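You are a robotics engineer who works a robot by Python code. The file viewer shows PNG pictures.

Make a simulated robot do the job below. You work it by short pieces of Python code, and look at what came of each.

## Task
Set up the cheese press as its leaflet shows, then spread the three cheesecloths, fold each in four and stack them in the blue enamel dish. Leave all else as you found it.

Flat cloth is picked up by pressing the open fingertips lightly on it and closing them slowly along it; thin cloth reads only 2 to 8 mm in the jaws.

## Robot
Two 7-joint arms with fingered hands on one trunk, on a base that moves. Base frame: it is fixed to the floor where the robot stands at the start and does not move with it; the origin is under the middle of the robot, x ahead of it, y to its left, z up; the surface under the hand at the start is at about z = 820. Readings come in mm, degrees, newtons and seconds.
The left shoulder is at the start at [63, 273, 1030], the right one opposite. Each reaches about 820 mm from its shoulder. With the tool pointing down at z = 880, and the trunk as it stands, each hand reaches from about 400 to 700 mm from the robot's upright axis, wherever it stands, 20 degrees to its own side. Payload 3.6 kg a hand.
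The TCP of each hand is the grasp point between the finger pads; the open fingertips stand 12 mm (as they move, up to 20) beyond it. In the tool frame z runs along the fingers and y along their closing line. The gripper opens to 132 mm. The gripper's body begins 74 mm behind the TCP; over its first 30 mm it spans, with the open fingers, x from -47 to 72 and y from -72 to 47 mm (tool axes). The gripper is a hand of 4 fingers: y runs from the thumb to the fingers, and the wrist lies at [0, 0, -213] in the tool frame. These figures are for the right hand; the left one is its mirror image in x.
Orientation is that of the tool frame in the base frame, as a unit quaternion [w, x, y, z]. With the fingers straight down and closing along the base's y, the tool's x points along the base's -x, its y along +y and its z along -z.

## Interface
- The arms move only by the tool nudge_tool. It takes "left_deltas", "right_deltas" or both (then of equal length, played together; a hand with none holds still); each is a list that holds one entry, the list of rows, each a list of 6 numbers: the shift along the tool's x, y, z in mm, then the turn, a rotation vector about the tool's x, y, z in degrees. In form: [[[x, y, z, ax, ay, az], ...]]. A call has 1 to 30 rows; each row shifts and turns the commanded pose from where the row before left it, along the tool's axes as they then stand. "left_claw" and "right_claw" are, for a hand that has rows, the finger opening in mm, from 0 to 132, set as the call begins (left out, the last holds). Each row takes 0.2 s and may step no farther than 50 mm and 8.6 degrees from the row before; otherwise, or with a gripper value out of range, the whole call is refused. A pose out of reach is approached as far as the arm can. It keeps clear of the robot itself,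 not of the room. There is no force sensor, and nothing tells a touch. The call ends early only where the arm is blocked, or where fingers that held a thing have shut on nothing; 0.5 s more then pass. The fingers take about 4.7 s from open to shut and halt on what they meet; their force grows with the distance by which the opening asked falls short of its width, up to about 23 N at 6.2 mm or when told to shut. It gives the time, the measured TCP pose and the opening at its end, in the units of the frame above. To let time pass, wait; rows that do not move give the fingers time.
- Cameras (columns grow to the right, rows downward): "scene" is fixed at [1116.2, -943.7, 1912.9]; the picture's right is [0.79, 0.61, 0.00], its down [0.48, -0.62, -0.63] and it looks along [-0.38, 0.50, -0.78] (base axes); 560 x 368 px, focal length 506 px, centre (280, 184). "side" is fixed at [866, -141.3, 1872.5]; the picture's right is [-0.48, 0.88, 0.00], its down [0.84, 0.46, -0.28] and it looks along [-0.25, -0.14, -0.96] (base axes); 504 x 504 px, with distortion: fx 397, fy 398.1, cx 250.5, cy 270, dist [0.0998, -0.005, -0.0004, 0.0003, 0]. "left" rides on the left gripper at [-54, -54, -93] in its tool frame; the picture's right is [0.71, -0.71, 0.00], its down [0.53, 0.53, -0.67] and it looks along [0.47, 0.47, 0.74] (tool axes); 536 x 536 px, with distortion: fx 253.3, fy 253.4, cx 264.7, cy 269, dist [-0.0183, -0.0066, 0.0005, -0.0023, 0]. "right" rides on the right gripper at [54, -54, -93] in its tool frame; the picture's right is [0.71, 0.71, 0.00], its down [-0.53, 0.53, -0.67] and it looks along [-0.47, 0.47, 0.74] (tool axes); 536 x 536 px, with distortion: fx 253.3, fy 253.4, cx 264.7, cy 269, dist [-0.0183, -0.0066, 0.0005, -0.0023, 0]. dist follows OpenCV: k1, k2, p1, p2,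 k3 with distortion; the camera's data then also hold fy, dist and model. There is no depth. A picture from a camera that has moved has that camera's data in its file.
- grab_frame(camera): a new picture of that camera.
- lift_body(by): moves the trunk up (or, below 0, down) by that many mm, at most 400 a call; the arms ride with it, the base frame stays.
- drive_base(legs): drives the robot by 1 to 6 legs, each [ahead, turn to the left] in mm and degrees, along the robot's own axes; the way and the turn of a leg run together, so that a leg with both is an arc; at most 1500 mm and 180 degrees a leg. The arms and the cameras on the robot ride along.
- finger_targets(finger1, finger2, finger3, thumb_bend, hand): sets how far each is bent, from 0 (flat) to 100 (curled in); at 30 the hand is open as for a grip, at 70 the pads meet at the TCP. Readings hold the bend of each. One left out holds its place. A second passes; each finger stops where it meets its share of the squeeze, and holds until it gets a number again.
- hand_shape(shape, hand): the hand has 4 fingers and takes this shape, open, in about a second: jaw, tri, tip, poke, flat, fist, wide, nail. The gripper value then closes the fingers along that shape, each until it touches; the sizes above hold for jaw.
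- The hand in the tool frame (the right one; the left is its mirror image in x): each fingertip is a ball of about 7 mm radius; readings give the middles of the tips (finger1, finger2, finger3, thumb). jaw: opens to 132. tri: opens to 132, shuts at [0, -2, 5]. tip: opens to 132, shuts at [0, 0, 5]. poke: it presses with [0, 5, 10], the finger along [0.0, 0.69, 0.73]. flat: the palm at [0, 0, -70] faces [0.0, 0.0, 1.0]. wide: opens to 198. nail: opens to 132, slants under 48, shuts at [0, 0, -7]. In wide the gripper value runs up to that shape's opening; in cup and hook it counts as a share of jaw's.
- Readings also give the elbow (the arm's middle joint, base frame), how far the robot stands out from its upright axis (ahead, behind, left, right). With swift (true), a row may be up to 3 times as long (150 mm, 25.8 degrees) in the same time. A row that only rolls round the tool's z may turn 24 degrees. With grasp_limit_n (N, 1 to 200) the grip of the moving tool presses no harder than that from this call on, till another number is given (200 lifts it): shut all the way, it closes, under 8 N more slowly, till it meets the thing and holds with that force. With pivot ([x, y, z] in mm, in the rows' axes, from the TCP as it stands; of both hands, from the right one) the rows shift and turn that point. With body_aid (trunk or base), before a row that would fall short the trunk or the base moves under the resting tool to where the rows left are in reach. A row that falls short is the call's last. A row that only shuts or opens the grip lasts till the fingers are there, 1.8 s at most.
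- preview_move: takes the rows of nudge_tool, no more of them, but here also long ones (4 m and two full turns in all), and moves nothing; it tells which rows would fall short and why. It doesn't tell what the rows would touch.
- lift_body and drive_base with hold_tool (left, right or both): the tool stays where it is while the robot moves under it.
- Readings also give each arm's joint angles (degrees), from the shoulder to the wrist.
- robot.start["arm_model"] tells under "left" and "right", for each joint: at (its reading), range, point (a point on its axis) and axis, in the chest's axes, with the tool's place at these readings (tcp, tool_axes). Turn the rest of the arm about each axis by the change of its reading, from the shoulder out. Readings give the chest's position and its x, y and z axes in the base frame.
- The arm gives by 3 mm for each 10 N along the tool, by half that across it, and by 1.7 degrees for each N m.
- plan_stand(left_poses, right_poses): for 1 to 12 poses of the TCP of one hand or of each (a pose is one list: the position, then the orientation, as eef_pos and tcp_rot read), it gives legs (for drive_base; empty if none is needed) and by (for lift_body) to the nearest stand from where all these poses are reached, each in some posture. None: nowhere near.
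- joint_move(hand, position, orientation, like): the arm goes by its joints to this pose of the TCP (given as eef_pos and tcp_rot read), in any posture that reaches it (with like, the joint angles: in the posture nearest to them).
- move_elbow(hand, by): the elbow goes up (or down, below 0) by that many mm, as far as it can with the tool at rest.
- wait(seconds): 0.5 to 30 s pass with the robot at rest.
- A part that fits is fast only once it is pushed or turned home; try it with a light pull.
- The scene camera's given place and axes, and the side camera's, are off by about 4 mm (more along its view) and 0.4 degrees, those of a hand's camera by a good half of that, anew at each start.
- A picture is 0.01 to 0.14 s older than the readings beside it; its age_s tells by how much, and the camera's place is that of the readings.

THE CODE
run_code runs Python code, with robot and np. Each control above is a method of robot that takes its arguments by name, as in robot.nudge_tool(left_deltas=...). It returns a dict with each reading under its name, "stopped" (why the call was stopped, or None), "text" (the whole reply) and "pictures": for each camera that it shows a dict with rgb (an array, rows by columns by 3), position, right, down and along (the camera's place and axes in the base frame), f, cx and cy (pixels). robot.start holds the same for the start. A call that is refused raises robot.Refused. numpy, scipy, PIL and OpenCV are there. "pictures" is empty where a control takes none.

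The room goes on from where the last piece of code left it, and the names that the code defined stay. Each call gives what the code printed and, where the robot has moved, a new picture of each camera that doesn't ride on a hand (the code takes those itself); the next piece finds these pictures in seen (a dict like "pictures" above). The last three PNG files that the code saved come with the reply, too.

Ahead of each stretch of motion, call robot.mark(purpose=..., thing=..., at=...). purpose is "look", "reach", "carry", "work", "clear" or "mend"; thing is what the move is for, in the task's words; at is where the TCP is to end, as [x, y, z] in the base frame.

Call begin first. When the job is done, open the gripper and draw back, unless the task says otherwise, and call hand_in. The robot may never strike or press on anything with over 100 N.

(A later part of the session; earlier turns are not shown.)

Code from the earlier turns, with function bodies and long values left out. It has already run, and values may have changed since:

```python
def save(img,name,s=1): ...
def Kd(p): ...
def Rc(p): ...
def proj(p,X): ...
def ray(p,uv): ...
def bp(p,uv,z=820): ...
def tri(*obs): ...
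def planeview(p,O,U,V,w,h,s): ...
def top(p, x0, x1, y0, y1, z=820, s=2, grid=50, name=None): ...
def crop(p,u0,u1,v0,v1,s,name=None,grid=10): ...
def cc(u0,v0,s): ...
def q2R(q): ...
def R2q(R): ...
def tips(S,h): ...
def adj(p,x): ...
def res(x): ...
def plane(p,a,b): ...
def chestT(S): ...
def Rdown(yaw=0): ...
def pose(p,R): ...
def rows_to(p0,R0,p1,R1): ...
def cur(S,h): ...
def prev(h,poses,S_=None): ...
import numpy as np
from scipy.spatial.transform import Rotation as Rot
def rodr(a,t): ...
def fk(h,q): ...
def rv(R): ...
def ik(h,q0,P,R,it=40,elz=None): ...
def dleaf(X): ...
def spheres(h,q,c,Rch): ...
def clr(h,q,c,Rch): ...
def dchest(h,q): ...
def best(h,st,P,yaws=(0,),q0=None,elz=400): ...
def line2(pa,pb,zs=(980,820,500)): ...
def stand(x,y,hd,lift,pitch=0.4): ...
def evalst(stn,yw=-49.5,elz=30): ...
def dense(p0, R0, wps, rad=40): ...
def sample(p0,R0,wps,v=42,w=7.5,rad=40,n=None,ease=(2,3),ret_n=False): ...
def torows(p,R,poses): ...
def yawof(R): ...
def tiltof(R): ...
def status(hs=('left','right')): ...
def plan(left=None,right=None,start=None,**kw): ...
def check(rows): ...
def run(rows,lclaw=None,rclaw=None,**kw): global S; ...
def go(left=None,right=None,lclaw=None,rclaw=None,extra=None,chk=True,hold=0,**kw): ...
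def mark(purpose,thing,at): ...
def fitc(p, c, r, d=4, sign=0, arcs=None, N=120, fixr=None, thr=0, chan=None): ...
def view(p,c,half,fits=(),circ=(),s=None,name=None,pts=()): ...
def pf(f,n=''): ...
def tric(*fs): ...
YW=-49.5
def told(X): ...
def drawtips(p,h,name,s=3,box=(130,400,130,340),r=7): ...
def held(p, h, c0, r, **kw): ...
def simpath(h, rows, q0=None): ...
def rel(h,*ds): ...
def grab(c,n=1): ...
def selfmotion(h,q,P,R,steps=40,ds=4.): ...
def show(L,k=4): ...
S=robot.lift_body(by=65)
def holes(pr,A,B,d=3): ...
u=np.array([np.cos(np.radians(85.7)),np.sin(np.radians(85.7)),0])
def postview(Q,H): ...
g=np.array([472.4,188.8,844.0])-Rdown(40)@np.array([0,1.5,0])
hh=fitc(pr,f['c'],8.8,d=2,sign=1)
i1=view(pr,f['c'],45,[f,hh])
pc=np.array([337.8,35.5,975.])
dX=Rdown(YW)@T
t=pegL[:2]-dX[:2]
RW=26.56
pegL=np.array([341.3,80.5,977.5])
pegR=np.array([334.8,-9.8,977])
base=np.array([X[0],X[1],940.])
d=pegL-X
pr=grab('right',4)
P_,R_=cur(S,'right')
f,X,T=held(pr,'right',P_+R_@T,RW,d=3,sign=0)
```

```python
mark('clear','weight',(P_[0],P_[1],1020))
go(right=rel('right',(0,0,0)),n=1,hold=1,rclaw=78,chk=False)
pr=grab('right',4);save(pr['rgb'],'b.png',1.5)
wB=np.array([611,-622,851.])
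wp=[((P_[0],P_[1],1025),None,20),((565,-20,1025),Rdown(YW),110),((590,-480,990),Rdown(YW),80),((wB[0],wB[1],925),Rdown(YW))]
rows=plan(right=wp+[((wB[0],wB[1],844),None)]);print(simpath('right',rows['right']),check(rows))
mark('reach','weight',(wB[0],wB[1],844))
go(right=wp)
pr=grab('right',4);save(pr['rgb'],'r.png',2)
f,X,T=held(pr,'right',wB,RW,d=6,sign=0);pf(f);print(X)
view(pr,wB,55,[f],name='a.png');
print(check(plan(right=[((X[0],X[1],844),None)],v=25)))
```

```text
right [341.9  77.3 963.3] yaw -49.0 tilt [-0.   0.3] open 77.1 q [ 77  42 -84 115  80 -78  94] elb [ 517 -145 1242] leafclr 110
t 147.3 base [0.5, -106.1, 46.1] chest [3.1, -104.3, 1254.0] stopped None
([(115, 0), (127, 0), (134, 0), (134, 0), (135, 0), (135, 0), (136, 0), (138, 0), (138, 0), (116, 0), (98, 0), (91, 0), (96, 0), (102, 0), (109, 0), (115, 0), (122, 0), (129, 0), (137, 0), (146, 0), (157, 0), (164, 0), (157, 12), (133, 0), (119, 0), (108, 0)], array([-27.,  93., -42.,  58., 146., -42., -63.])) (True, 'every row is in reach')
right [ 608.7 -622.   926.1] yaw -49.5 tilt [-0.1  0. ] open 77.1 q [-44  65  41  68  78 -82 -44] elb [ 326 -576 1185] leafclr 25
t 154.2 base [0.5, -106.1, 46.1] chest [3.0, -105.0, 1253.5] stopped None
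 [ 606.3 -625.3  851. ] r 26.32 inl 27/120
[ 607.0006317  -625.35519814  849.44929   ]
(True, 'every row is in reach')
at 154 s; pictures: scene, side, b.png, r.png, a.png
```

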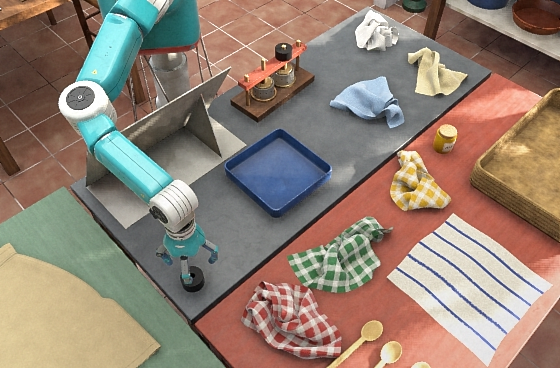

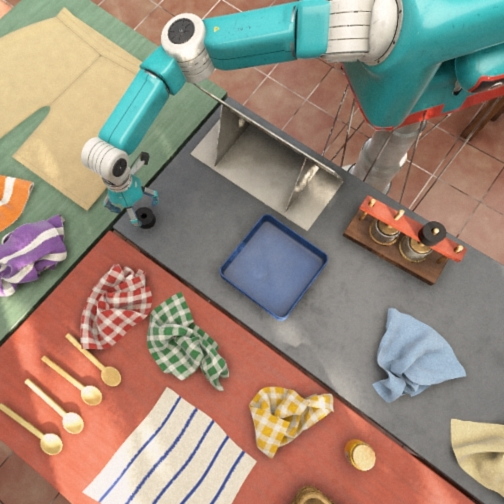

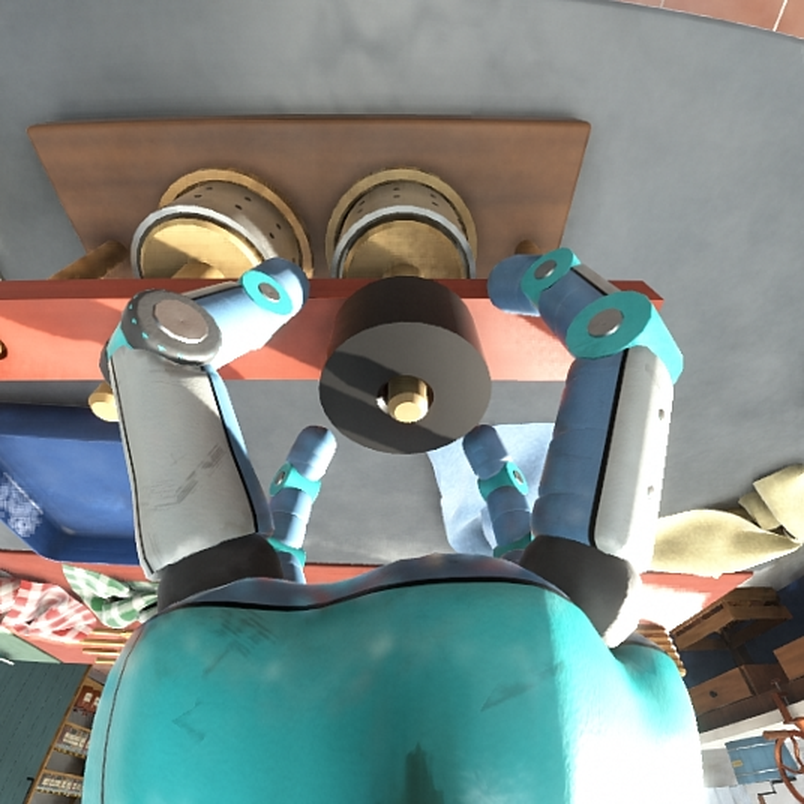

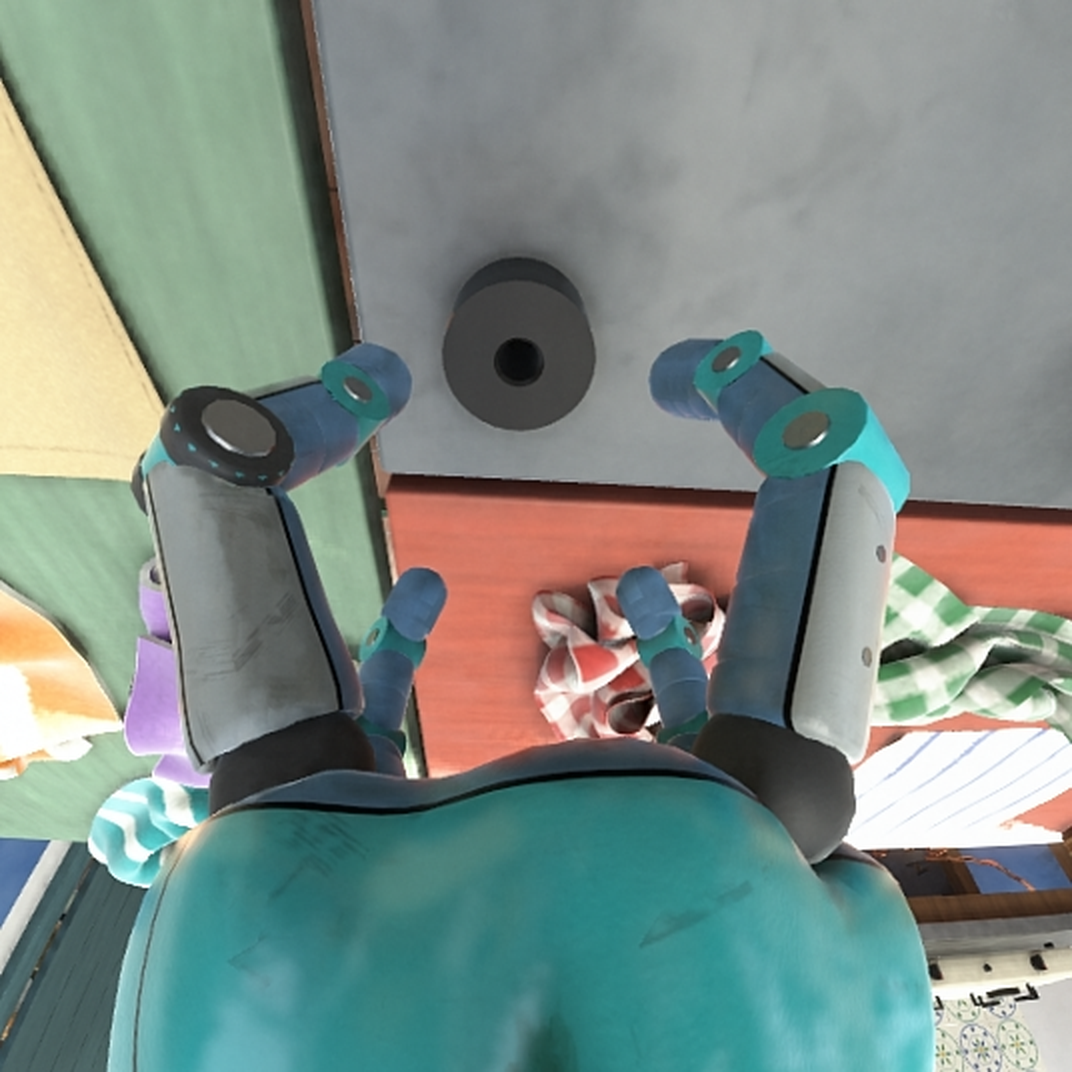

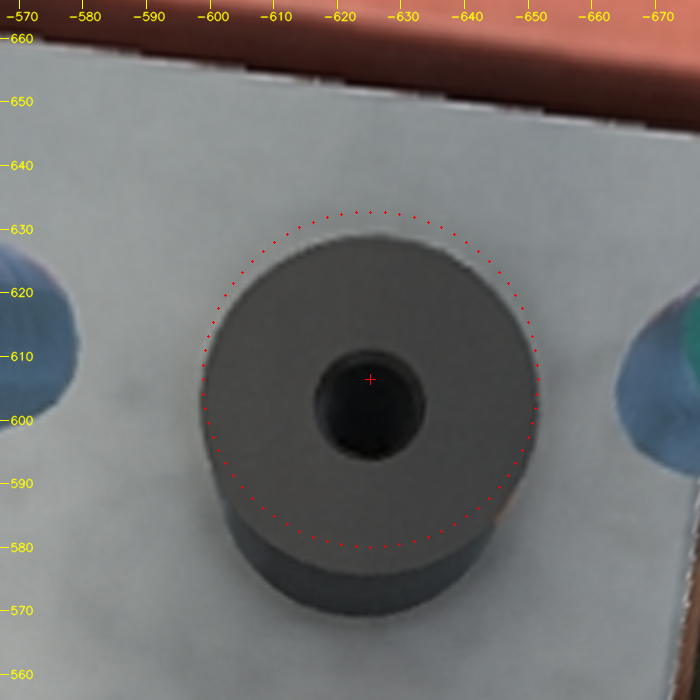

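```python
f,X,T=held(pr,'right',(602.5,-625.2,851),RW,d=2,sign=0);pf(f);print(X)
P_,R_=cur(S,'right')
L=selfmotion('right',S['right_joint angles'],P_,R_,steps=70);show(L,5)
g=np.array([X[0],X[1],X[2]-6.5])-Rdown(YW)@np.array([1,1,0])
c,Rch=chestT(S)
for q,e,cl in L[::5]:
    out=[]
    for z in np.linspace(P_[2],g[2],6):
        q,er=ik('right',q,Rch.T@(np.array([g[0],g[1],z])-c),Rch.T@R_);out.append(round(clr('right',q,c,Rch)))
    print(round(e[2]),out,np.round(q),round(er))
```

```text
[ 602.3 -625.1  851. ] r 26.66 inl 115/120
[ 602.0319513  -625.04289059  851.64555024]
[  -4   45   80   69   12 -113  -74] [ 381 -466 1054] -46
[ -12   47   72   69   26 -110  -65] [ 360 -494 1065] -56
[ -20   50   64   69   40 -105  -58] [ 344 -521 1085] -73
[-28  54  56  69  53 -99 -51] [ 332 -545 1112] -46
[-36  59  48  68  66 -91 -47] [ 326 -564 1146] -13
[-44  65  40  68  78 -82 -44] [ 327 -576 1184] 24
[-51  72  33  68  91 -73 -43] [ 335 -580 1223] 62
[-58  79  26  67 104 -64 -44] [ 349 -576 1258] 97
[-63  85  20  67 115 -58 -47] [ 364 -568 1282] 122
1054 [-42, -42, -42, -42, -42, -43] [  -5.   41.   78.   60.   13. -100.  -75.] 0
1065 [-59, -59, -58, -57, -56, -55] [-11.  43.  70.  60.  24. -98. -68.] 0
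1085 [-68, -70, -72, -74, -74, -71] [-18.  45.  60.  60.  37. -94. -62.] 0
1112 [-43, -48, -52, -55, -59, -63] [-24.  50.  51.  60.  49. -88. -56.] 0
1146 [-11, -17, -24, -31, -38, -45] [-30.  55.  41.  59.  62. -82. -52.] 0
1184 [26, 17, 9, 0, -9, -19] [-35.  60.  31.  59.  74. -75. -49.] 0
1223 [63, 54, 43, 33, 22, 11] [-39.  67.  21.  59.  86. -67. -48.] 0
1258 [99, 88, 77, 64, 52, 39] [-42.  73.  10.  59.  99. -60. -48.] 0
at 154 s; pictures: none, as the robot has not moved
```

```python
mark('reach','weight',g)
S=robot.move_elbow(hand='right',by=90);status(['right'])
assert S['right_elbow'][2]>1250
go(right=[((g[0],g[1],885),Rdown(YW))],v=20)
```

```text
right [ 609.4 -622.5  926.9] yaw -49.5 tilt [0. 0.] open 77.1 q [-63  84  22  67 113 -59 -46] elb [ 360 -569 1280] leafclr 119
t 155.5 base [0.5, -106.1, 46.1] chest [2.8, -104.9, 1252.3] stopped None
right [ 601.6 -626.7  884.7] yaw -49.5 tilt [-0.1  0. ] open 77.1 q [-53  79  15  64 107 -59 -47] elb [ 356 -571 1242] leafclr 81
t 156.8 base [0.5, -106.1, 46.1] chest [2.8, -104.7, 1251.6] stopped None
at 157 s; pictures: scene, side
```

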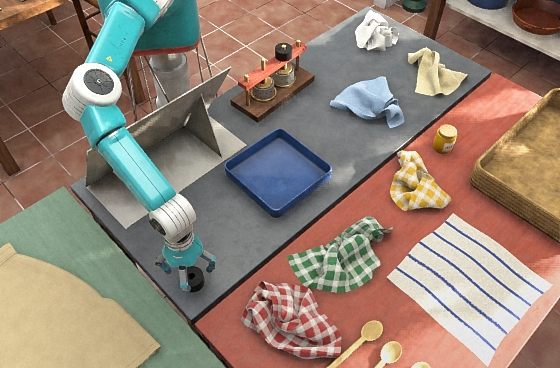

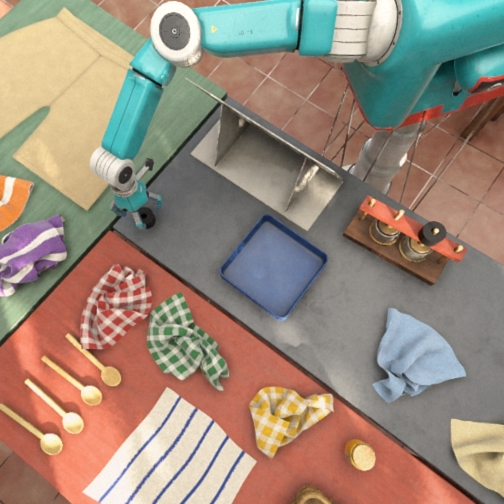

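```python
pr=grab('right',4)
f,X,T=held(pr,'right',X,RW,d=4,sign=0,arcs=[(250,110)]);pf(f);print(X)
g=np.array([X[0],X[1],X[2]-6.5])-Rdown(YW)@np.array([1,1,0])
go(right=[(g,Rdown(YW))],v=20)
go(right=rel('right',(0,0,0)),n=1,hold=2,rclaw=0,extra=dict(grasp_limit_n=20),chk=False)
pr=grab('right',4);P_,R_=cur(S,'right');save(pr['rgb'],'r.png',1.5)
f,X,T=held(pr,'right',X,RW,d=4,sign=0,arcs=[(250,110)]);pf(f);print(X,T)
dX=Rdown(YW)@T;t=pegR[:2]-dX[:2]
wp=[((P_[0],P_[1],900),None,30),((570,-480,1010),None,80),((555,-50,1035),None,110),((t[0]+12,t[1],1035),Rdown(YW))]
rows=plan(right=wp,v=36);print(simpath('right',rows['right']),check(rows))
```

```text
[ 605.1 -624.7  851.6] r 26.72 inl 73/73
[ 604.61834566 -624.6637392   852.40849902]
right [ 604.8 -625.3  846. ] yaw -49.6 tilt [ 0.  -0.3] open 77.1 q [-43  76   7  59 103 -58 -48] elb [ 363 -564 1208] leafclr 49
t 157.9 base [0.5, -106.1, 46.1] chest [2.8, -104.7, 1251.6] stopped None
right [ 604.4 -625.9  845.7] yaw -49.6 tilt [ 0.  -0.3] open 49.8 q [-43  76   7  59 103 -58 -48] elb [ 363 -564 1208] leafclr 48
t 160.1 base [0.5, -106.1, 46.1] chest [3.0, -104.7, 1251.7] stopped None
 [ 602.7 -624.2  852.4] r 26.39 inl 72/73
[ 603.1713926  -624.23977815  851.83462133] [ 2.03927891  0.12160315 -6.14214505]
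([(59, 0), (82, 0), (115, 0), (100, 0), (97, 0), (97, 0), (99, 0), (102, 0), (106, 0), (105, 0), (100, 0), (96, 0), (91, 0), (87, 0), (83, 0), (84, 0), (96, 0), (111, 0), (126, 0), (137, 0), (131, 9), (119, 16), (111, 25), (108, 34), (172, 111), (107, 45)], array([-64., 145.,  64., 134., 100., -50.,  82.])) (True, 'every row is in reach')
at 160 s; pictures: scene, side, r.png
```

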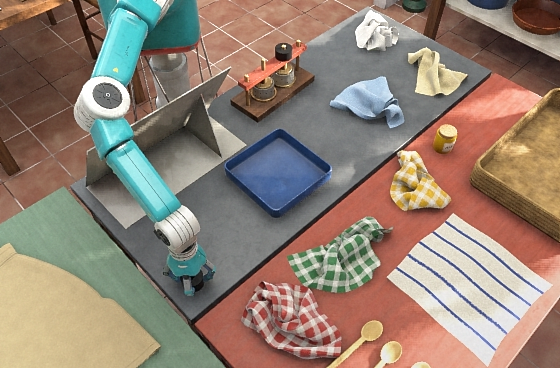

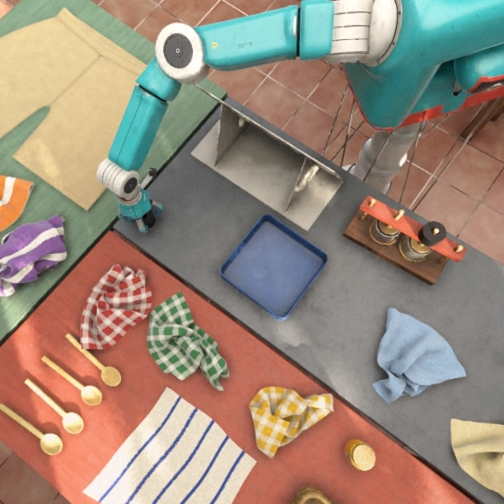

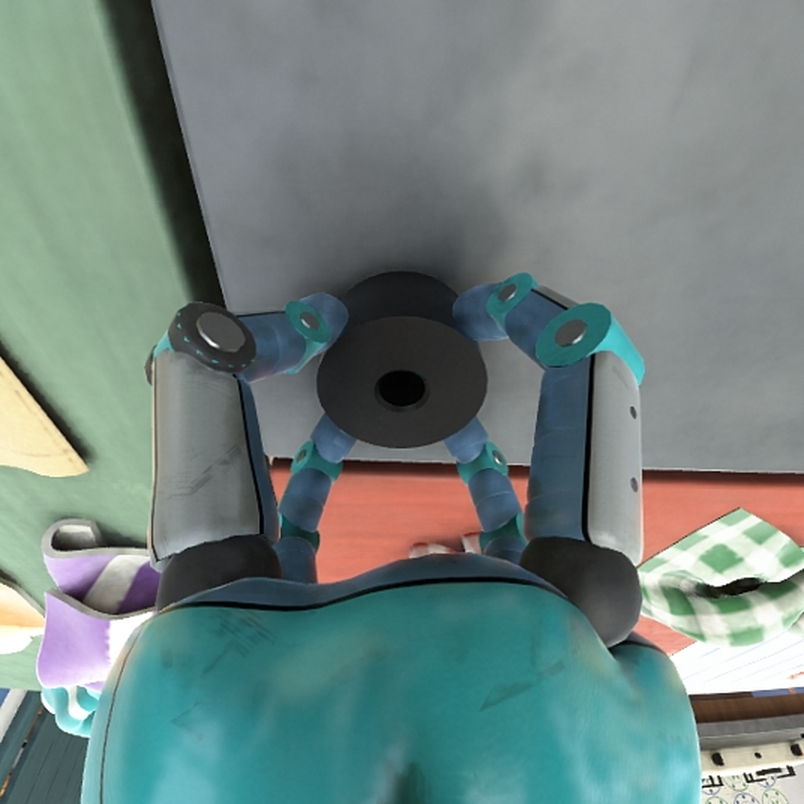

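```python
c,Rch=chestT(S)
def ikw(h,q0,P,R,elz=None): 
    c,Rch=chestT(S);return ik(h,q0,Rch.T@(np.array(P,float)-c),Rch.T@R,it=80,elz=elz)
def jsim(h,qa,qb,n=11):
    c,Rch=chestT(S)
    for s in np.linspace(0,1,n):
        q=qa+(qb-qa)*s;p,Rt,pts,_=fk(h,q);print(np.round(c+Rch@p),'tilt',np.round(tiltof(Rch@Rt)),'elb',np.round(c+Rch@pts[3]),round(clr(h,q,c,Rch)))
qa,e=ikw('right',S['right_joint angles'],(604,-620,925),Rdown(YW));print(qa,e)
for tg in[(520,-60,1040),(t[0]+12,t[1],1040)]:
    qb,e=ikw('right',[78,62,-85,125,85,-80,80],tg,Rdown(YW));print(np.round(qb),e);jsim('right',qa,qb)
```

```text
[-63.62141258  82.51943451  23.77529272  68.77269617 110.2408607
 -59.40253504 -44.96566261] 0.008855451718062877
[ 77.  82. -81. 118.  94. -77.  58.] 0.044223015487742726
[ 604. -620.  925.] tilt [-0. -0.] elb [ 354. -573. 1276.] 115
[ 609. -534.  888.] tilt [-4.  6.] elb [ 374. -562. 1247.] 89
[ 611. -446.  868.] tilt [-8. 11.] elb [ 397. -545. 1224.] 72
[ 608. -361.  864.] tilt [-11.  13.] elb [ 422. -522. 1208.] 68
[ 599. -283.  873.] tilt [-14.  14.] elb [ 447. -496. 1200.] 74
[ 587. -215.  891.] tilt [-16.  13.] elb [ 471. -467. 1201.] 78
[ 572. -160.  916.] tilt [-16.  11.] elb [ 493. -437. 1210.] 86
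[ 557. -118.  945.] tilt [-14.   8.] elb [ 511. -408. 1228.] 98
[542. -88. 976.] tilt [-11.   5.] elb [ 523. -382. 1253.] 114
[ 529.  -69. 1008.] tilt [-6.  2.] elb [ 530. -359. 1283.] 124
[ 520.  -60. 1040.] tilt [ 0. -0.] elb [ 531. -342. 1318.] 135
[ 83.  60. -79. 135.  90. -81.  97.] 0.00023254451337083388
[ 604. -620.  925.] tilt [-0. -0.] elb [ 354. -573. 1276.] 115
[ 597. -523.  878.] tilt [-5.  8.] elb [ 367. -565. 1238.] 79
[ 587. -416.  852.] tilt [-10.  15.] elb [ 387. -548. 1203.] 50
[ 568. -309.  847.] tilt [-16.  20.] elb [ 412. -522. 1174.] 35
[ 541. -210.  861.] tilt [-22.  21.] elb [ 441. -486. 1155.] 38
[ 505. -126.  888.] tilt [-26.  20.] elb [ 470. -444. 1147.] 44
[463. -63. 923.] tilt [-27.  16.] elb [ 498. -397. 1153.] 52
[421. -23. 959.] tilt [-25.  11.] elb [ 521. -348. 1172.] 66
[384.  -4. 990.] tilt [-19.   6.] elb [ 536. -301. 1204.] 88
[ 359.   -2. 1017.] tilt [-11.   2.] elb [ 543. -259. 1248.] 115
[ 348.  -11. 1040.] tilt [-0.  0.] elb [ 539. -224. 1301.] 140
at 160 s; pictures: none, as the robot has not moved
```

```python
def simq(h,rows,k=2):
    c,Rch=chestT(S);p,R=cur(S,h);q=np.array(S[h+'_joint angles'])
    for i,x in enumerate(rows):
        p=p+R@np.array(x[:3]);R=R@Rot.from_rotvec(np.radians(x[3:])).as_matrix()
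        q,e=ik(h,q,Rch.T@(p-c),Rch.T@R)
        if i%k==0 or i==len(rows)-1: print(np.round(p).astype(int),np.round(q).astype(int),np.round(c+Rch@fk(h,q)[2][3]).astype(int),round(clr(h,q,c,Rch)),round(e))
wp=[((P_[0]+5,P_[1]+10,895),None,25),((700,-450,915),None,90),((700,-220,950),None,90),((560,-30,1035),None,90),((t[0]+12,t[1],1035),Rdown(YW))]
rows=plan(right=wp,v=36);simq('right',rows['right']);print(check(rows))
```

```text
[ 606 -623  859] [-45  77   9  61 104 -58 -47] [ 362 -566 1218] 59 0
[ 624 -589  898] [-51  83  14  68 106 -59 -39] [ 373 -563 1252] 94 0
[ 658 -527  906] [-41  88   7  71 104 -61 -30] [ 403 -542 1254] 103 0
[ 685 -463  914] [-25  90  -3  73 100 -64 -21] [ 429 -520 1248] 106 0
[ 698 -394  924] [-11  89 -11  77  94 -69 -11] [ 449 -500 1237] 100 0
[ 700 -325  934] [  2  86 -16  82  88 -75  -1] [ 467 -478 1222] 91 0
[ 695 -256  947] [ 14  81 -21  85  82 -82   8] [ 485 -449 1205] 81 0
[ 674 -191  965] [ 23  77 -24  90  79 -88  18] [ 499 -421 1194] 77 0
[ 638 -136  988] [ 30  73 -26  98  78 -94  29] [ 510 -394 1188] 74 0
[ 598  -83 1011] [  37   68  -29  103   77 -100   40] [ 521 -357 1180] 71 0
[ 544  -42 1029] [  42   62  -31  110   77 -106   52] [ 526 -321 1172] 67 0
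[ 477  -23 1035] [  45   57  -34  119   78 -109   66] [ 525 -293 1159] 59 0
[ 406  -17 1035] [  46   50  -37  128   78 -113   80] [ 519 -261 1142] 48 0
[ 358  -12 1035] [  50   46  -43  133   79 -113   92] [ 515 -230 1141] 47 0
[ 348  -11 1035] [  51   45  -44  134   79 -113   94] [ 514 -223 1141] 46 0
(True, 'every row is in reach')
at 160 s; pictures: scene, side
```

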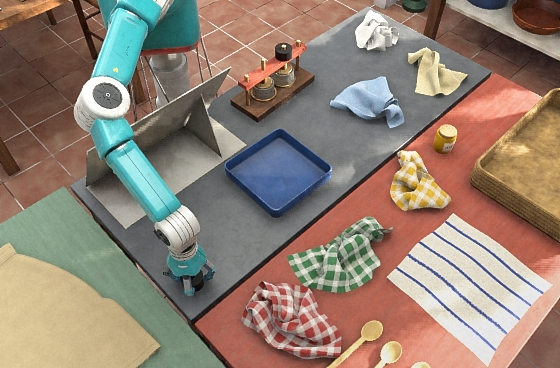

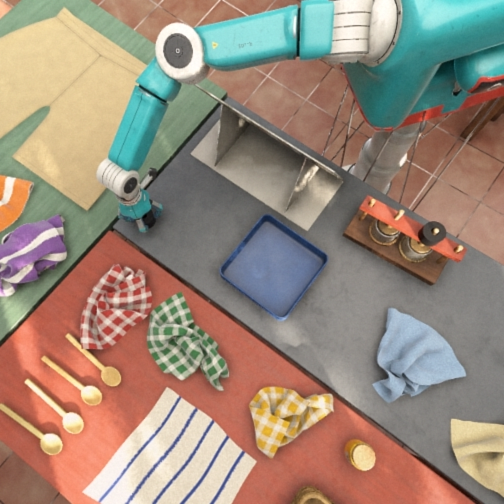

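```python
wp=[((P_[0]+5,P_[1]+10,900),None,25),((685,-450,935),None,90),((675,-240,975),None,90),((570,-70,1030),None)]
rows=plan(right=wp,v=36);simq('right',rows['right'],3)
mark('carry','weight',(t[0],t[1],964))
go(right=wp,v=36)
wp=[((470,-18,1035),None,60),((t[0]+14,t[1],1035),Rdown(YW)),((t[0],t[1],1005),None),((t[0],t[1],964),None)]
rows=plan(right=wp,v=36);simq('right',rows['right'])
```

```text
[ 606 -624  859] [-45  77   9  61 104 -58 -47] [ 362 -566 1218] 58 0
[ 633 -563  911] [-53  86  16  72 106 -59 -35] [ 381 -557 1265] 108 0
[ 670 -469  931] [-39  94   5  78 105 -61 -21] [ 421 -526 1278] 127 0
[ 681 -368  951] [-15  95  -9  86  98 -67  -4] [ 448 -500 1272] 121 0
[ 671 -267  971] [  7  89 -18  93  88 -79  12] [ 474 -471 1240] 102 0
[ 634 -174  996] [ 23  81 -23 101  82 -90  27] [ 498 -429 1213] 88 0
[ 585  -94 1022] [  36   71  -29  107   80 -100   42] [ 519 -371 1192] 78 0
[ 570  -70 1030] [  40   68  -30  108   79 -102   46] [ 524 -350 1188] 76 0
right [ 569.   -70.4 1030.9] yaw -49.7 tilt [-0.  -0.1] open 49.8 q [  41   70  -32  109   81 -101   47] elb [ 525 -353 1196] leafclr 82
t 165.6 base [0.5, -106.1, 46.1] chest [3.6, -104.3, 1252.4] stopped None
[ 557  -64 1031] [  41   68  -32  110   80 -101   49] [ 526 -347 1192] 80 0
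[ 504  -37 1034] [  44   63  -35  117   80 -105   61] [ 529 -317 1179] 72 0
[ 439  -18 1035] [  48   56  -38  124   79 -108   74] [ 528 -280 1164] 63 0
[ 372  -13 1034] [  50   48  -42  132   79 -111   89] [ 520 -241 1147] 51 0
[336 -11 992] [  47   44  -50  134   71 -110   93] [ 505 -230 1117] 32 0
[336 -11 964] [  44   43  -53  132   66 -107   91] [ 499 -239 1105] 24 0
at 166 s; pictures: scene, side
```

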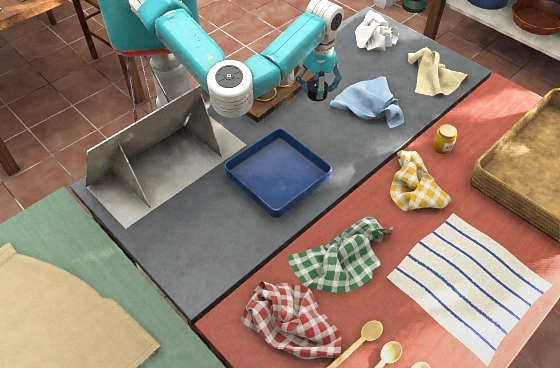

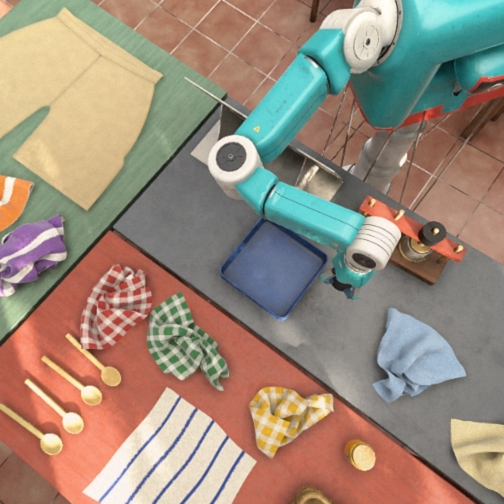

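```python
S=robot.move_elbow(hand='right',by=110);status(['right'])
wp=[((470,-18,1035),None,60),((t[0]+18,t[1],1035),Rdown(YW))]
go(right=wp,v=36)
pr=grab('right',4);save(pr['rgb'],'r.png',2);P_,R_=cur(S,'right')
f,X,T=held(pr,'right',P_+R_@T,RW,d=3,sign=0);pf(f);print(X,T)
save(np.hstack([view(pr,pegL,20,circ=[(pegL,4)]),view(pr,pegR,20,circ=[(pegR,4)])]),'b.png')
```

```text
right [ 569.2  -70.8 1031. ] yaw -49.8 tilt [ 0.2 -0.2] open 49.6 q [ 70  83 -75 110  94 -78  48] elb [ 530 -352 1304] leafclr 139
t 167.3 base [0.5, -106.1, 46.1] chest [3.6, -104.0, 1253.9] stopped None
right [ 353.9  -11.9 1035.7] yaw -49.4 tilt [-0.2 -0.2] open 49.6 q [ 78  60 -76 135  88 -83  96] elb [ 541 -230 1285] leafclr 133
t 169.6 base [0.5, -106.1, 46.1] chest [3.2, -104.3, 1253.1] stopped None
 [ 352.1  -10.  1041.8] r 26.40 inl 107/120
[ 352.50686077  -10.07326164 1041.29477432] [ 2.29440292  0.10641702 -5.59497099]
at 170 s; pictures: scene, side, r.png, b.png
```

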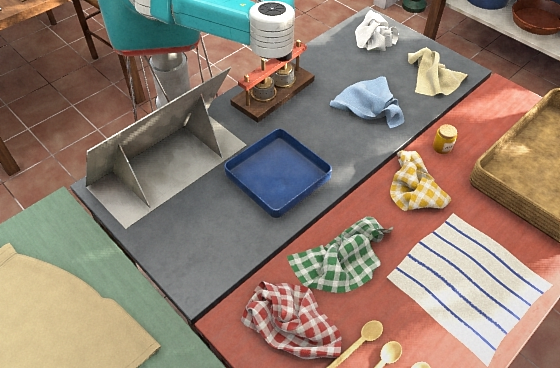

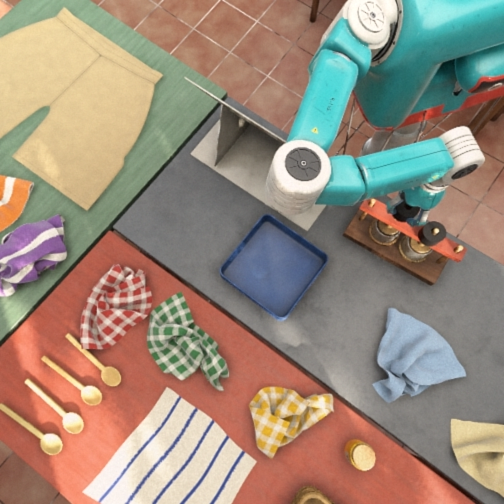

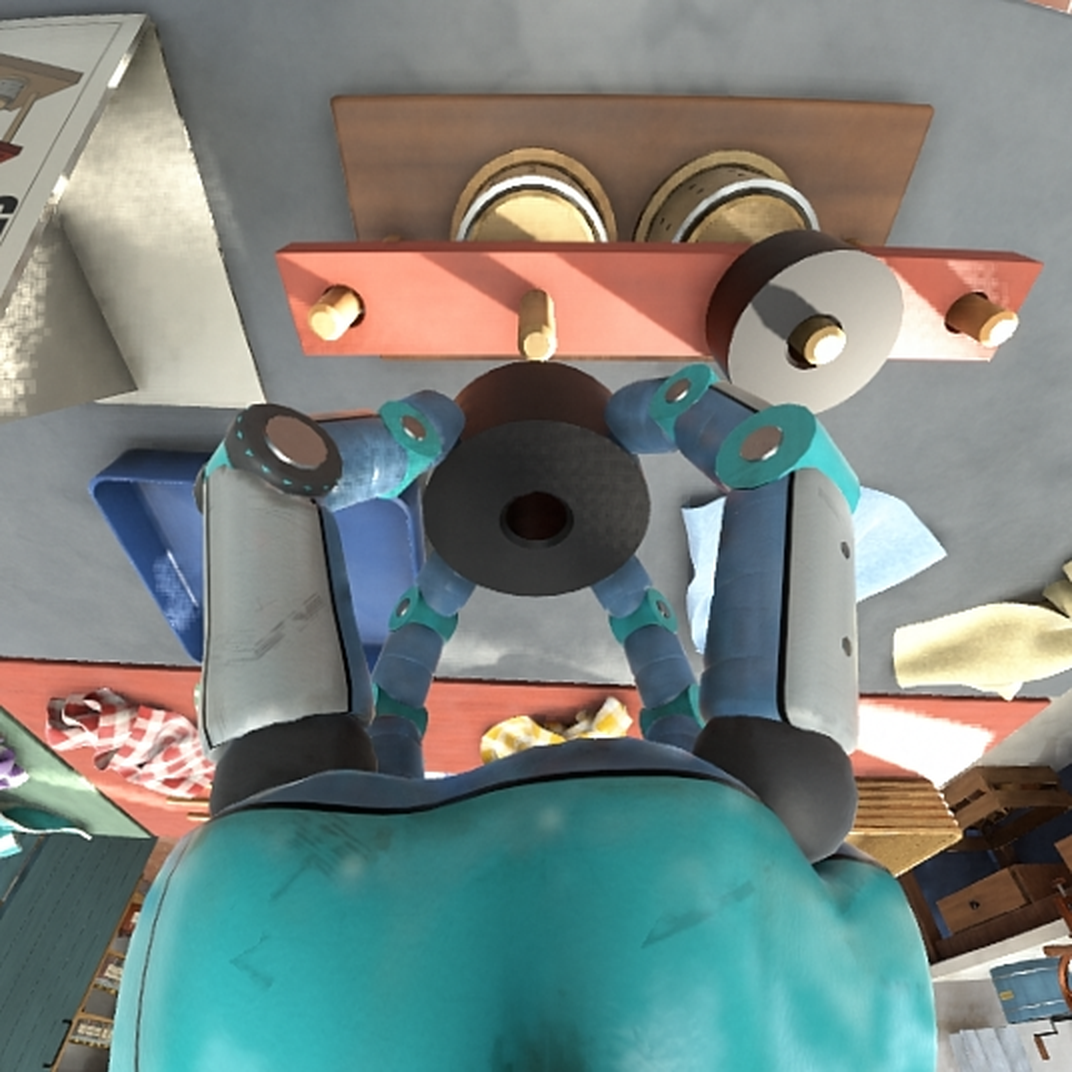

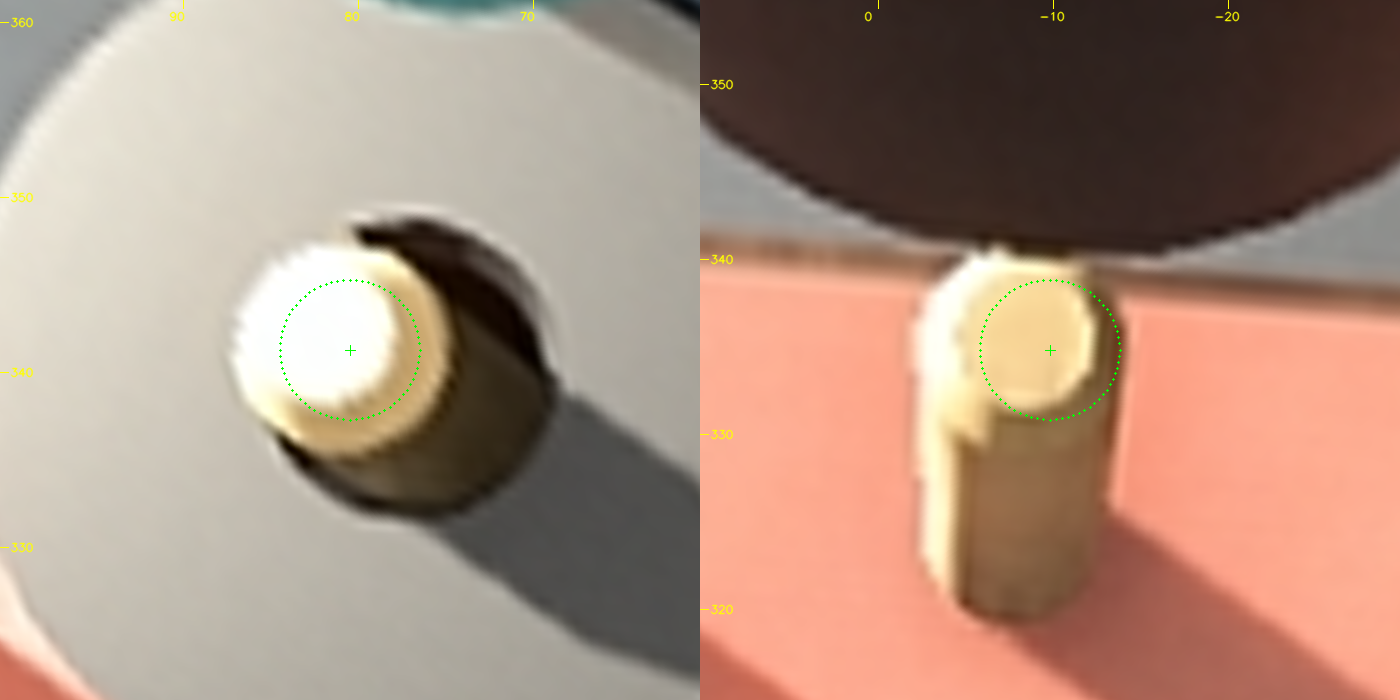

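```python
pegR=np.array([335.3,-8.5,977]);d=pegR-X
go(right=rel('right',(d[0],d[1],-14),(d[0],d[1],pegR[2]+35-X[2])),v=12,chk=False)
pr=grab('right',4);P_,R_=cur(S,'right')
f,X,T=held(pr,'right',P_+R_@T,RW,d=2,sign=0);pf(f);print(X,T)
d=pegR-X;assert np.abs(d[:2]).max()<2
go(right=rel('right',(d[0],d[1],-4),(d[0],d[1],969.5-X[2])),v=6,chk=False)
pr=grab('right',4);save(pr['rgb'],'r.png',1.5);P_,R_=cur(S,'right')
f,X,T=held(pr,'right',P_+R_@T,RW,d=3,sign=0);pf(f);print(X,T)
```

```text
right [ 336.1  -10.2 1006.2] yaw -49.4 tilt [-0.3 -0.1] open 49.6 q [ 76  56 -78 135  82 -82 100] elb [ 538 -214 1262] leafclr 124
t 171.3 base [0.5, -106.1, 46.1] chest [3.3, -104.2, 1253.1] stopped None
 [ 335.    -8.5 1011.8] r 26.49 inl 115/120
[ 335.16236554   -8.47655353 1011.55755652] [ 1.92919239  0.38157574 -5.35588038]
right [336.4  -9.8 965.4] yaw -49.4 tilt [-0.2 -0.1] open 50.1 q [ 71  54 -82 133  75 -80 100] elb [ 536 -212 1235] leafclr 105
t 173.8 base [0.5, -106.1, 46.1] chest [3.1, -104.3, 1253.1] stopped None
 [335.5  -8.3 970.8] r 26.67 inl 113/120
[335.15112151  -8.23588433 971.12342449] [ 2.00592812  0.05481511 -5.72162485]
at 174 s; pictures: scene, side, r.png
```

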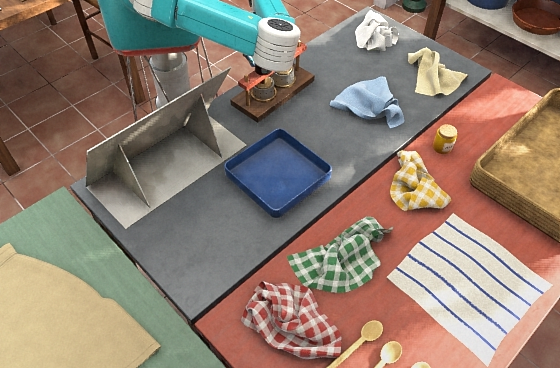

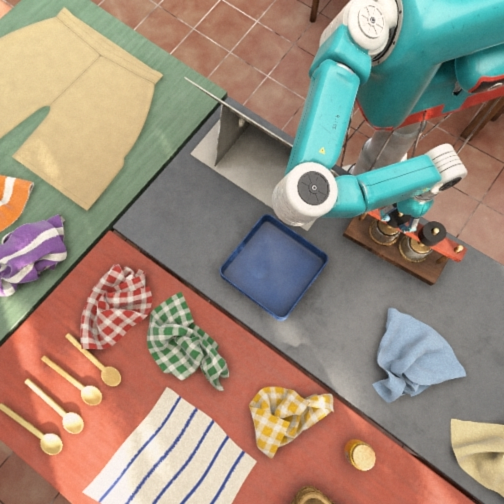

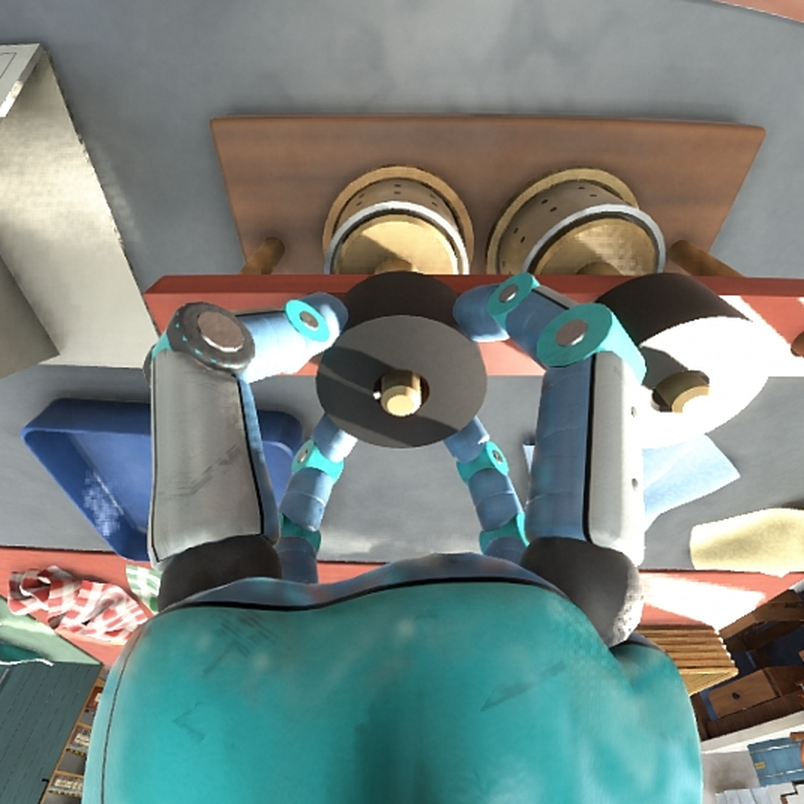

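```python
mark('clear','weight',(390,35,1110))
go(right=rel('right',(0,0,0)),n=1,hold=1,rclaw=76,chk=False)
go(right=[((P_[0],P_[1],1030),None,25),((390,35,1110),Rdown(-40))])
pr=grab('right',6);save(pr['rgb'],'r.png',2)
pl=grab('left',6);save(pl['rgb'],'l.png',2)
sc2=grab('scene',12);sd2=grab('side',12)
crop(sc2,320,480,0,140,8,'a.png');
```

```text
right [336.2 -10.  963.8] yaw -49.4 tilt [-0.2 -0.2] open 75.4 q [ 71  54 -82 133  75 -80 100] elb [ 536 -212 1234] leafclr 104
t 175.3 base [0.5, -106.1, 46.1] chest [3.0, -104.3, 1253.1] stopped None
right [ 389.8   34.6 1110.9] yaw -40.1 tilt [-0.1  0.1] open 75.5 q [ 86  60 -70 122 100 -90  76] elb [ 535 -217 1322] leafclr 149
t 177.1 base [0.5, -106.1, 46.1] chest [3.0, -104.3, 1252.6] stopped None
at 177 s; pictures: scene, side, r.png, l.png, a.png
```

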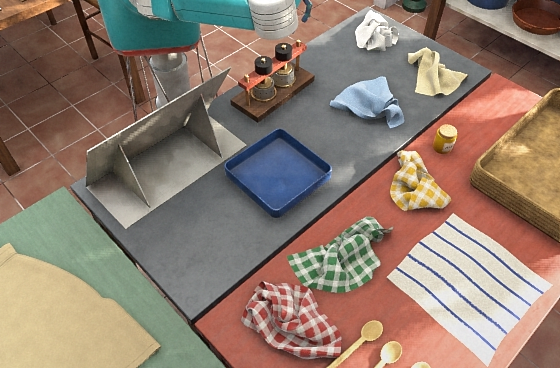

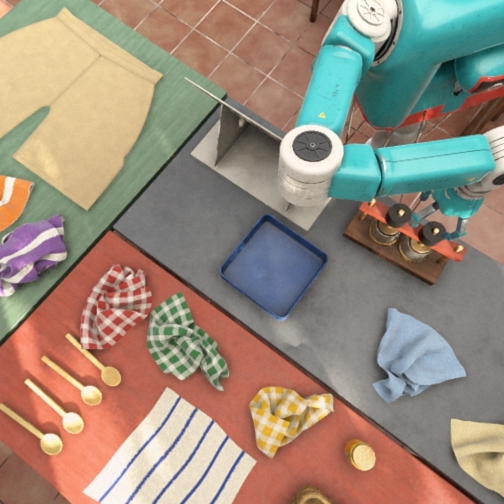

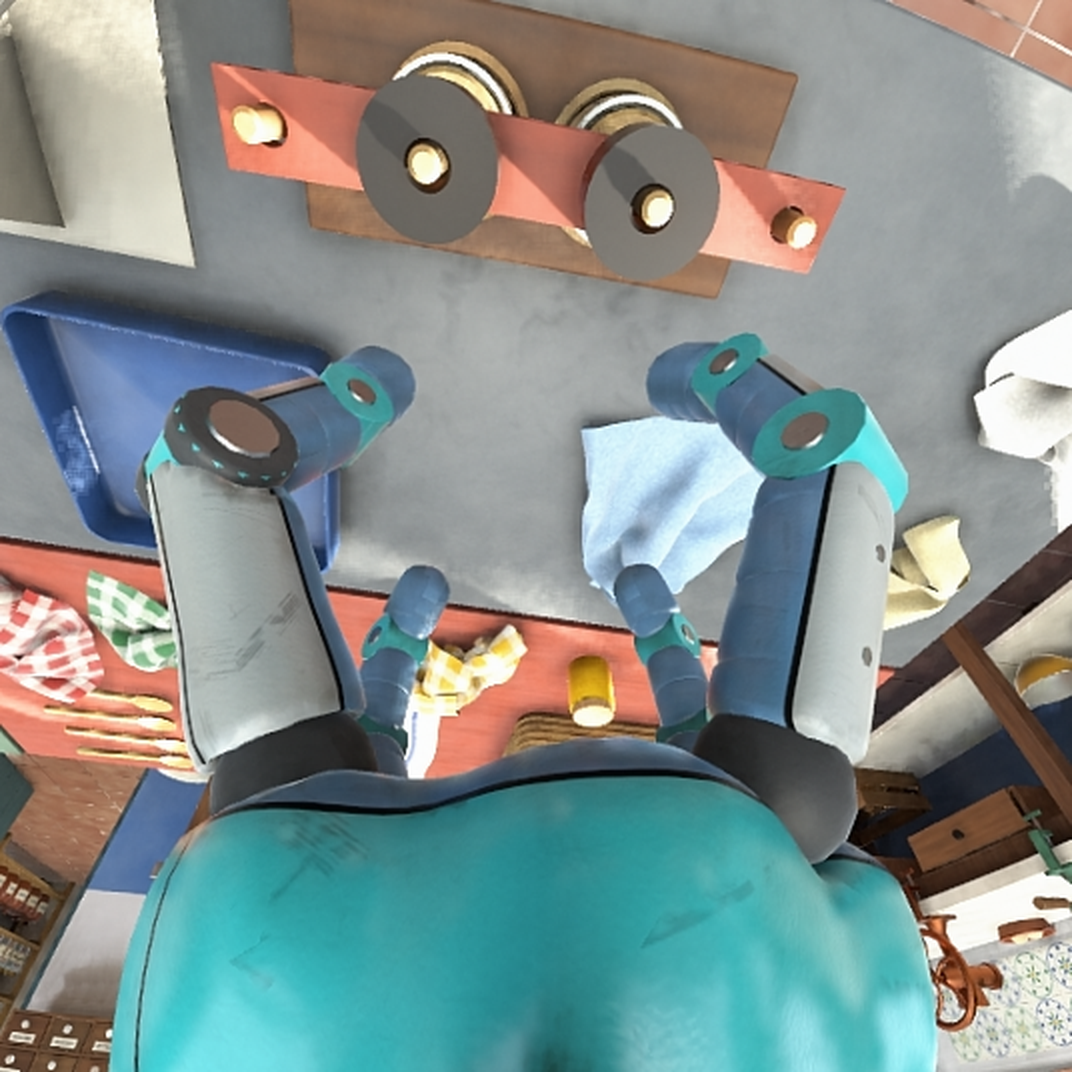

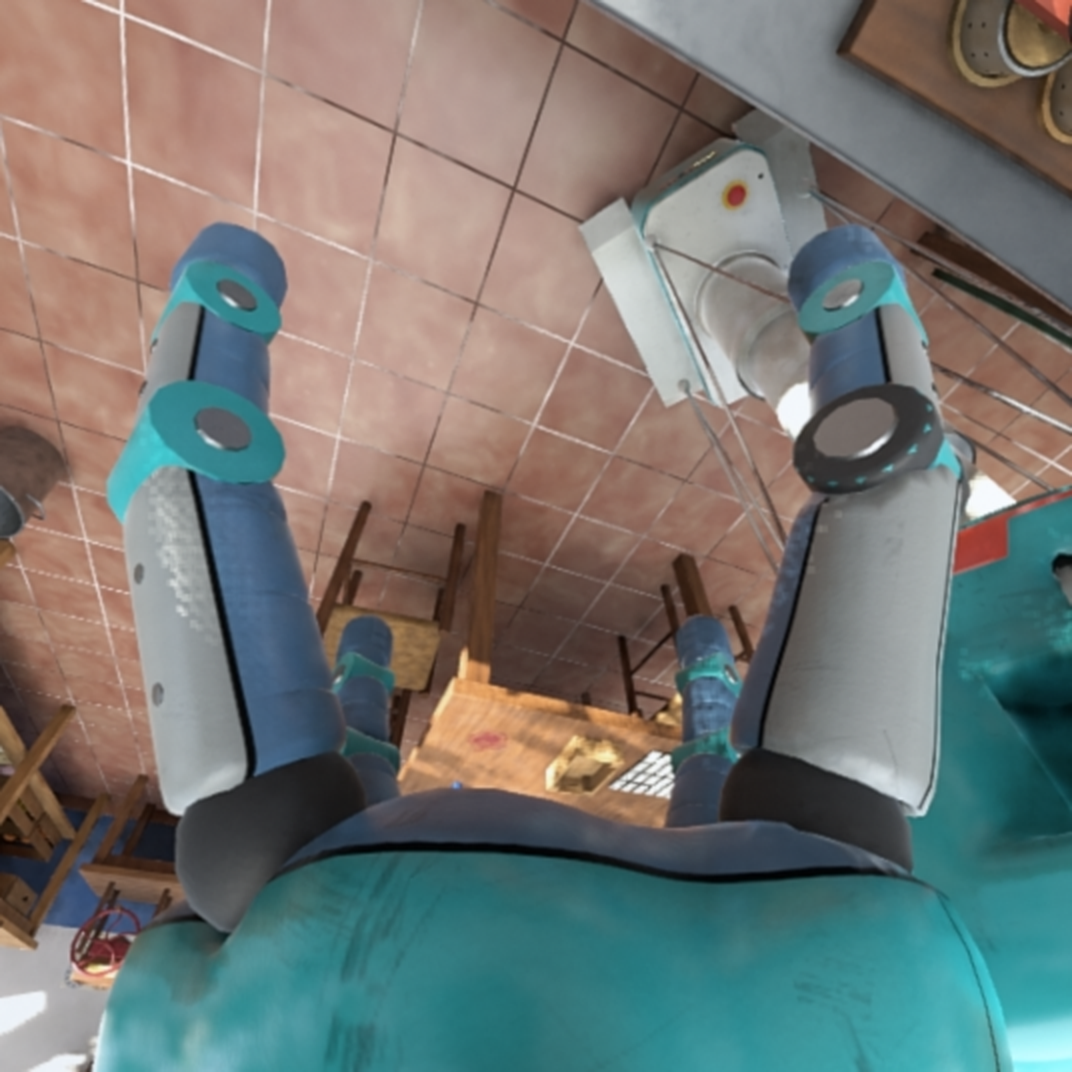

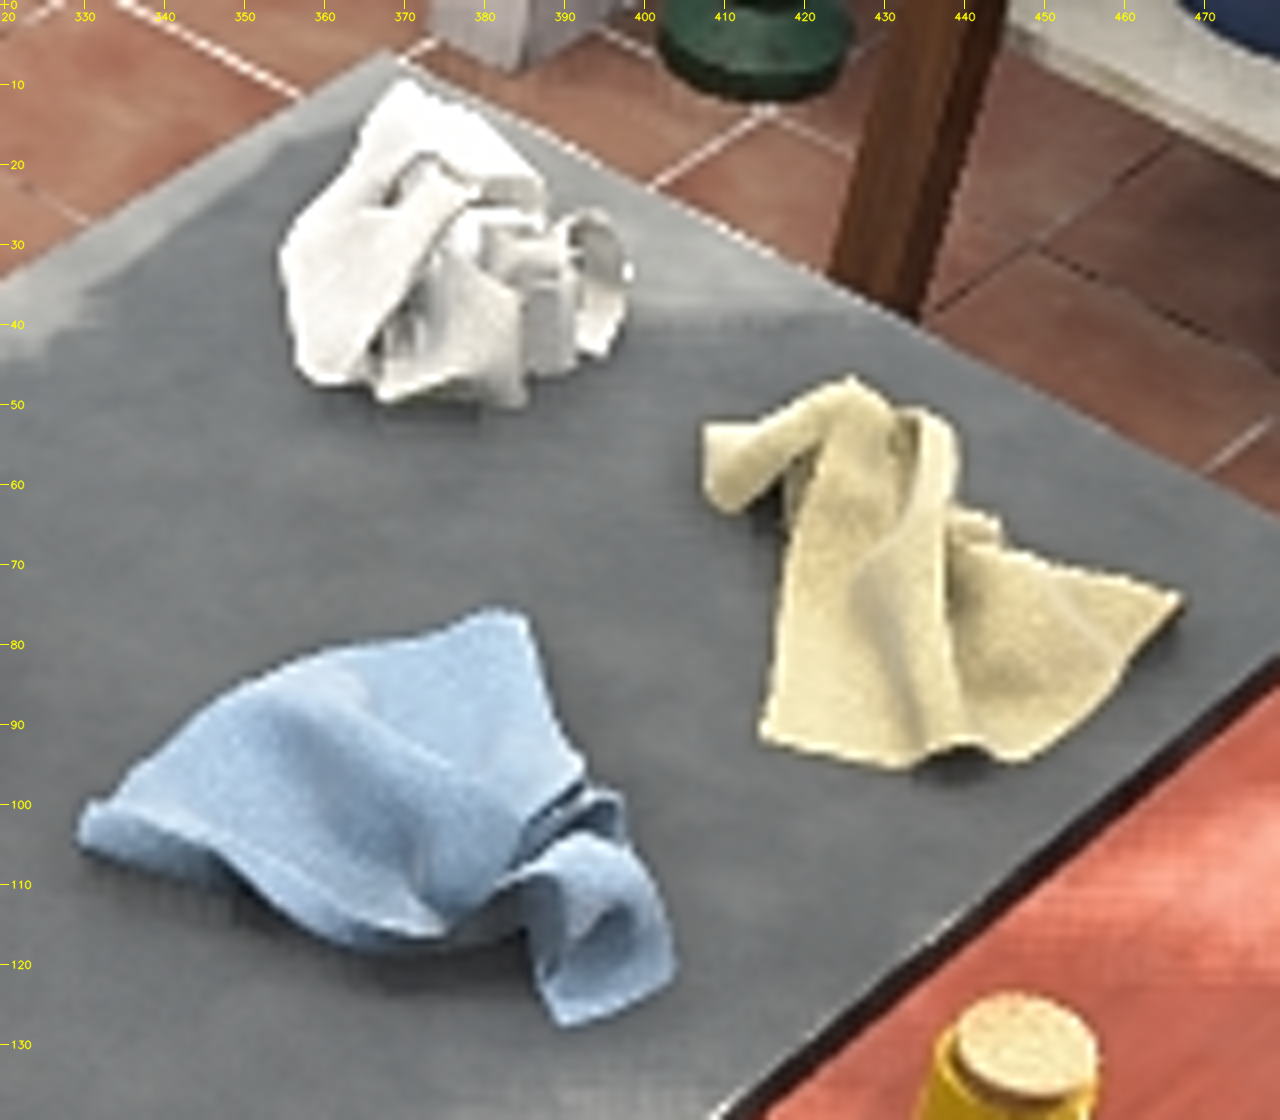

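```python
x0,y0,h0=S['robot x, y, heading'];tx,ty,th_=36,340,-7
dirn=np.degrees(np.arctan2(ty-y0,tx-x0));dist=np.hypot(tx-x0,ty-y0)
mark('reach','cheesecloths',(380,115,1110))
S=robot.drive_base(legs=[[0,float(dirn-h0)],[float(dist),0],[0,float(th_-dirn)]])
status();print(S['stands out'])
pr=grab('right',6);save(pr['rgb'],'r.png',2)
pl=grab('left',6);save(pl['rgb'],'l.png',2)
```

```text
left [ 488.6  618.4 1230.9] yaw 10.8 tilt [0. 0.] open 131.8 q [ 86  58 -49 102 -76 113 -10] elb [ 366  854 1328] leafclr 799
right [ 411.7  209.9 1110.3] yaw -89.2 tilt [-0.   0.2] open 75.5 q [ 86  60 -70 122 100 -90  76] elb [ 315  -64 1322] leafclr 202
t 187.3 base [50.8, 412.6, -3.0] chest [54.3, 413.4, 1252.7] stopped stopped in leg 3: the robot was blocked; the commanded pose is now the measured one
[520.0, 260.0, 530.0, 530.0]
at 187 s; pictures: scene, side, r.png, l.png
```

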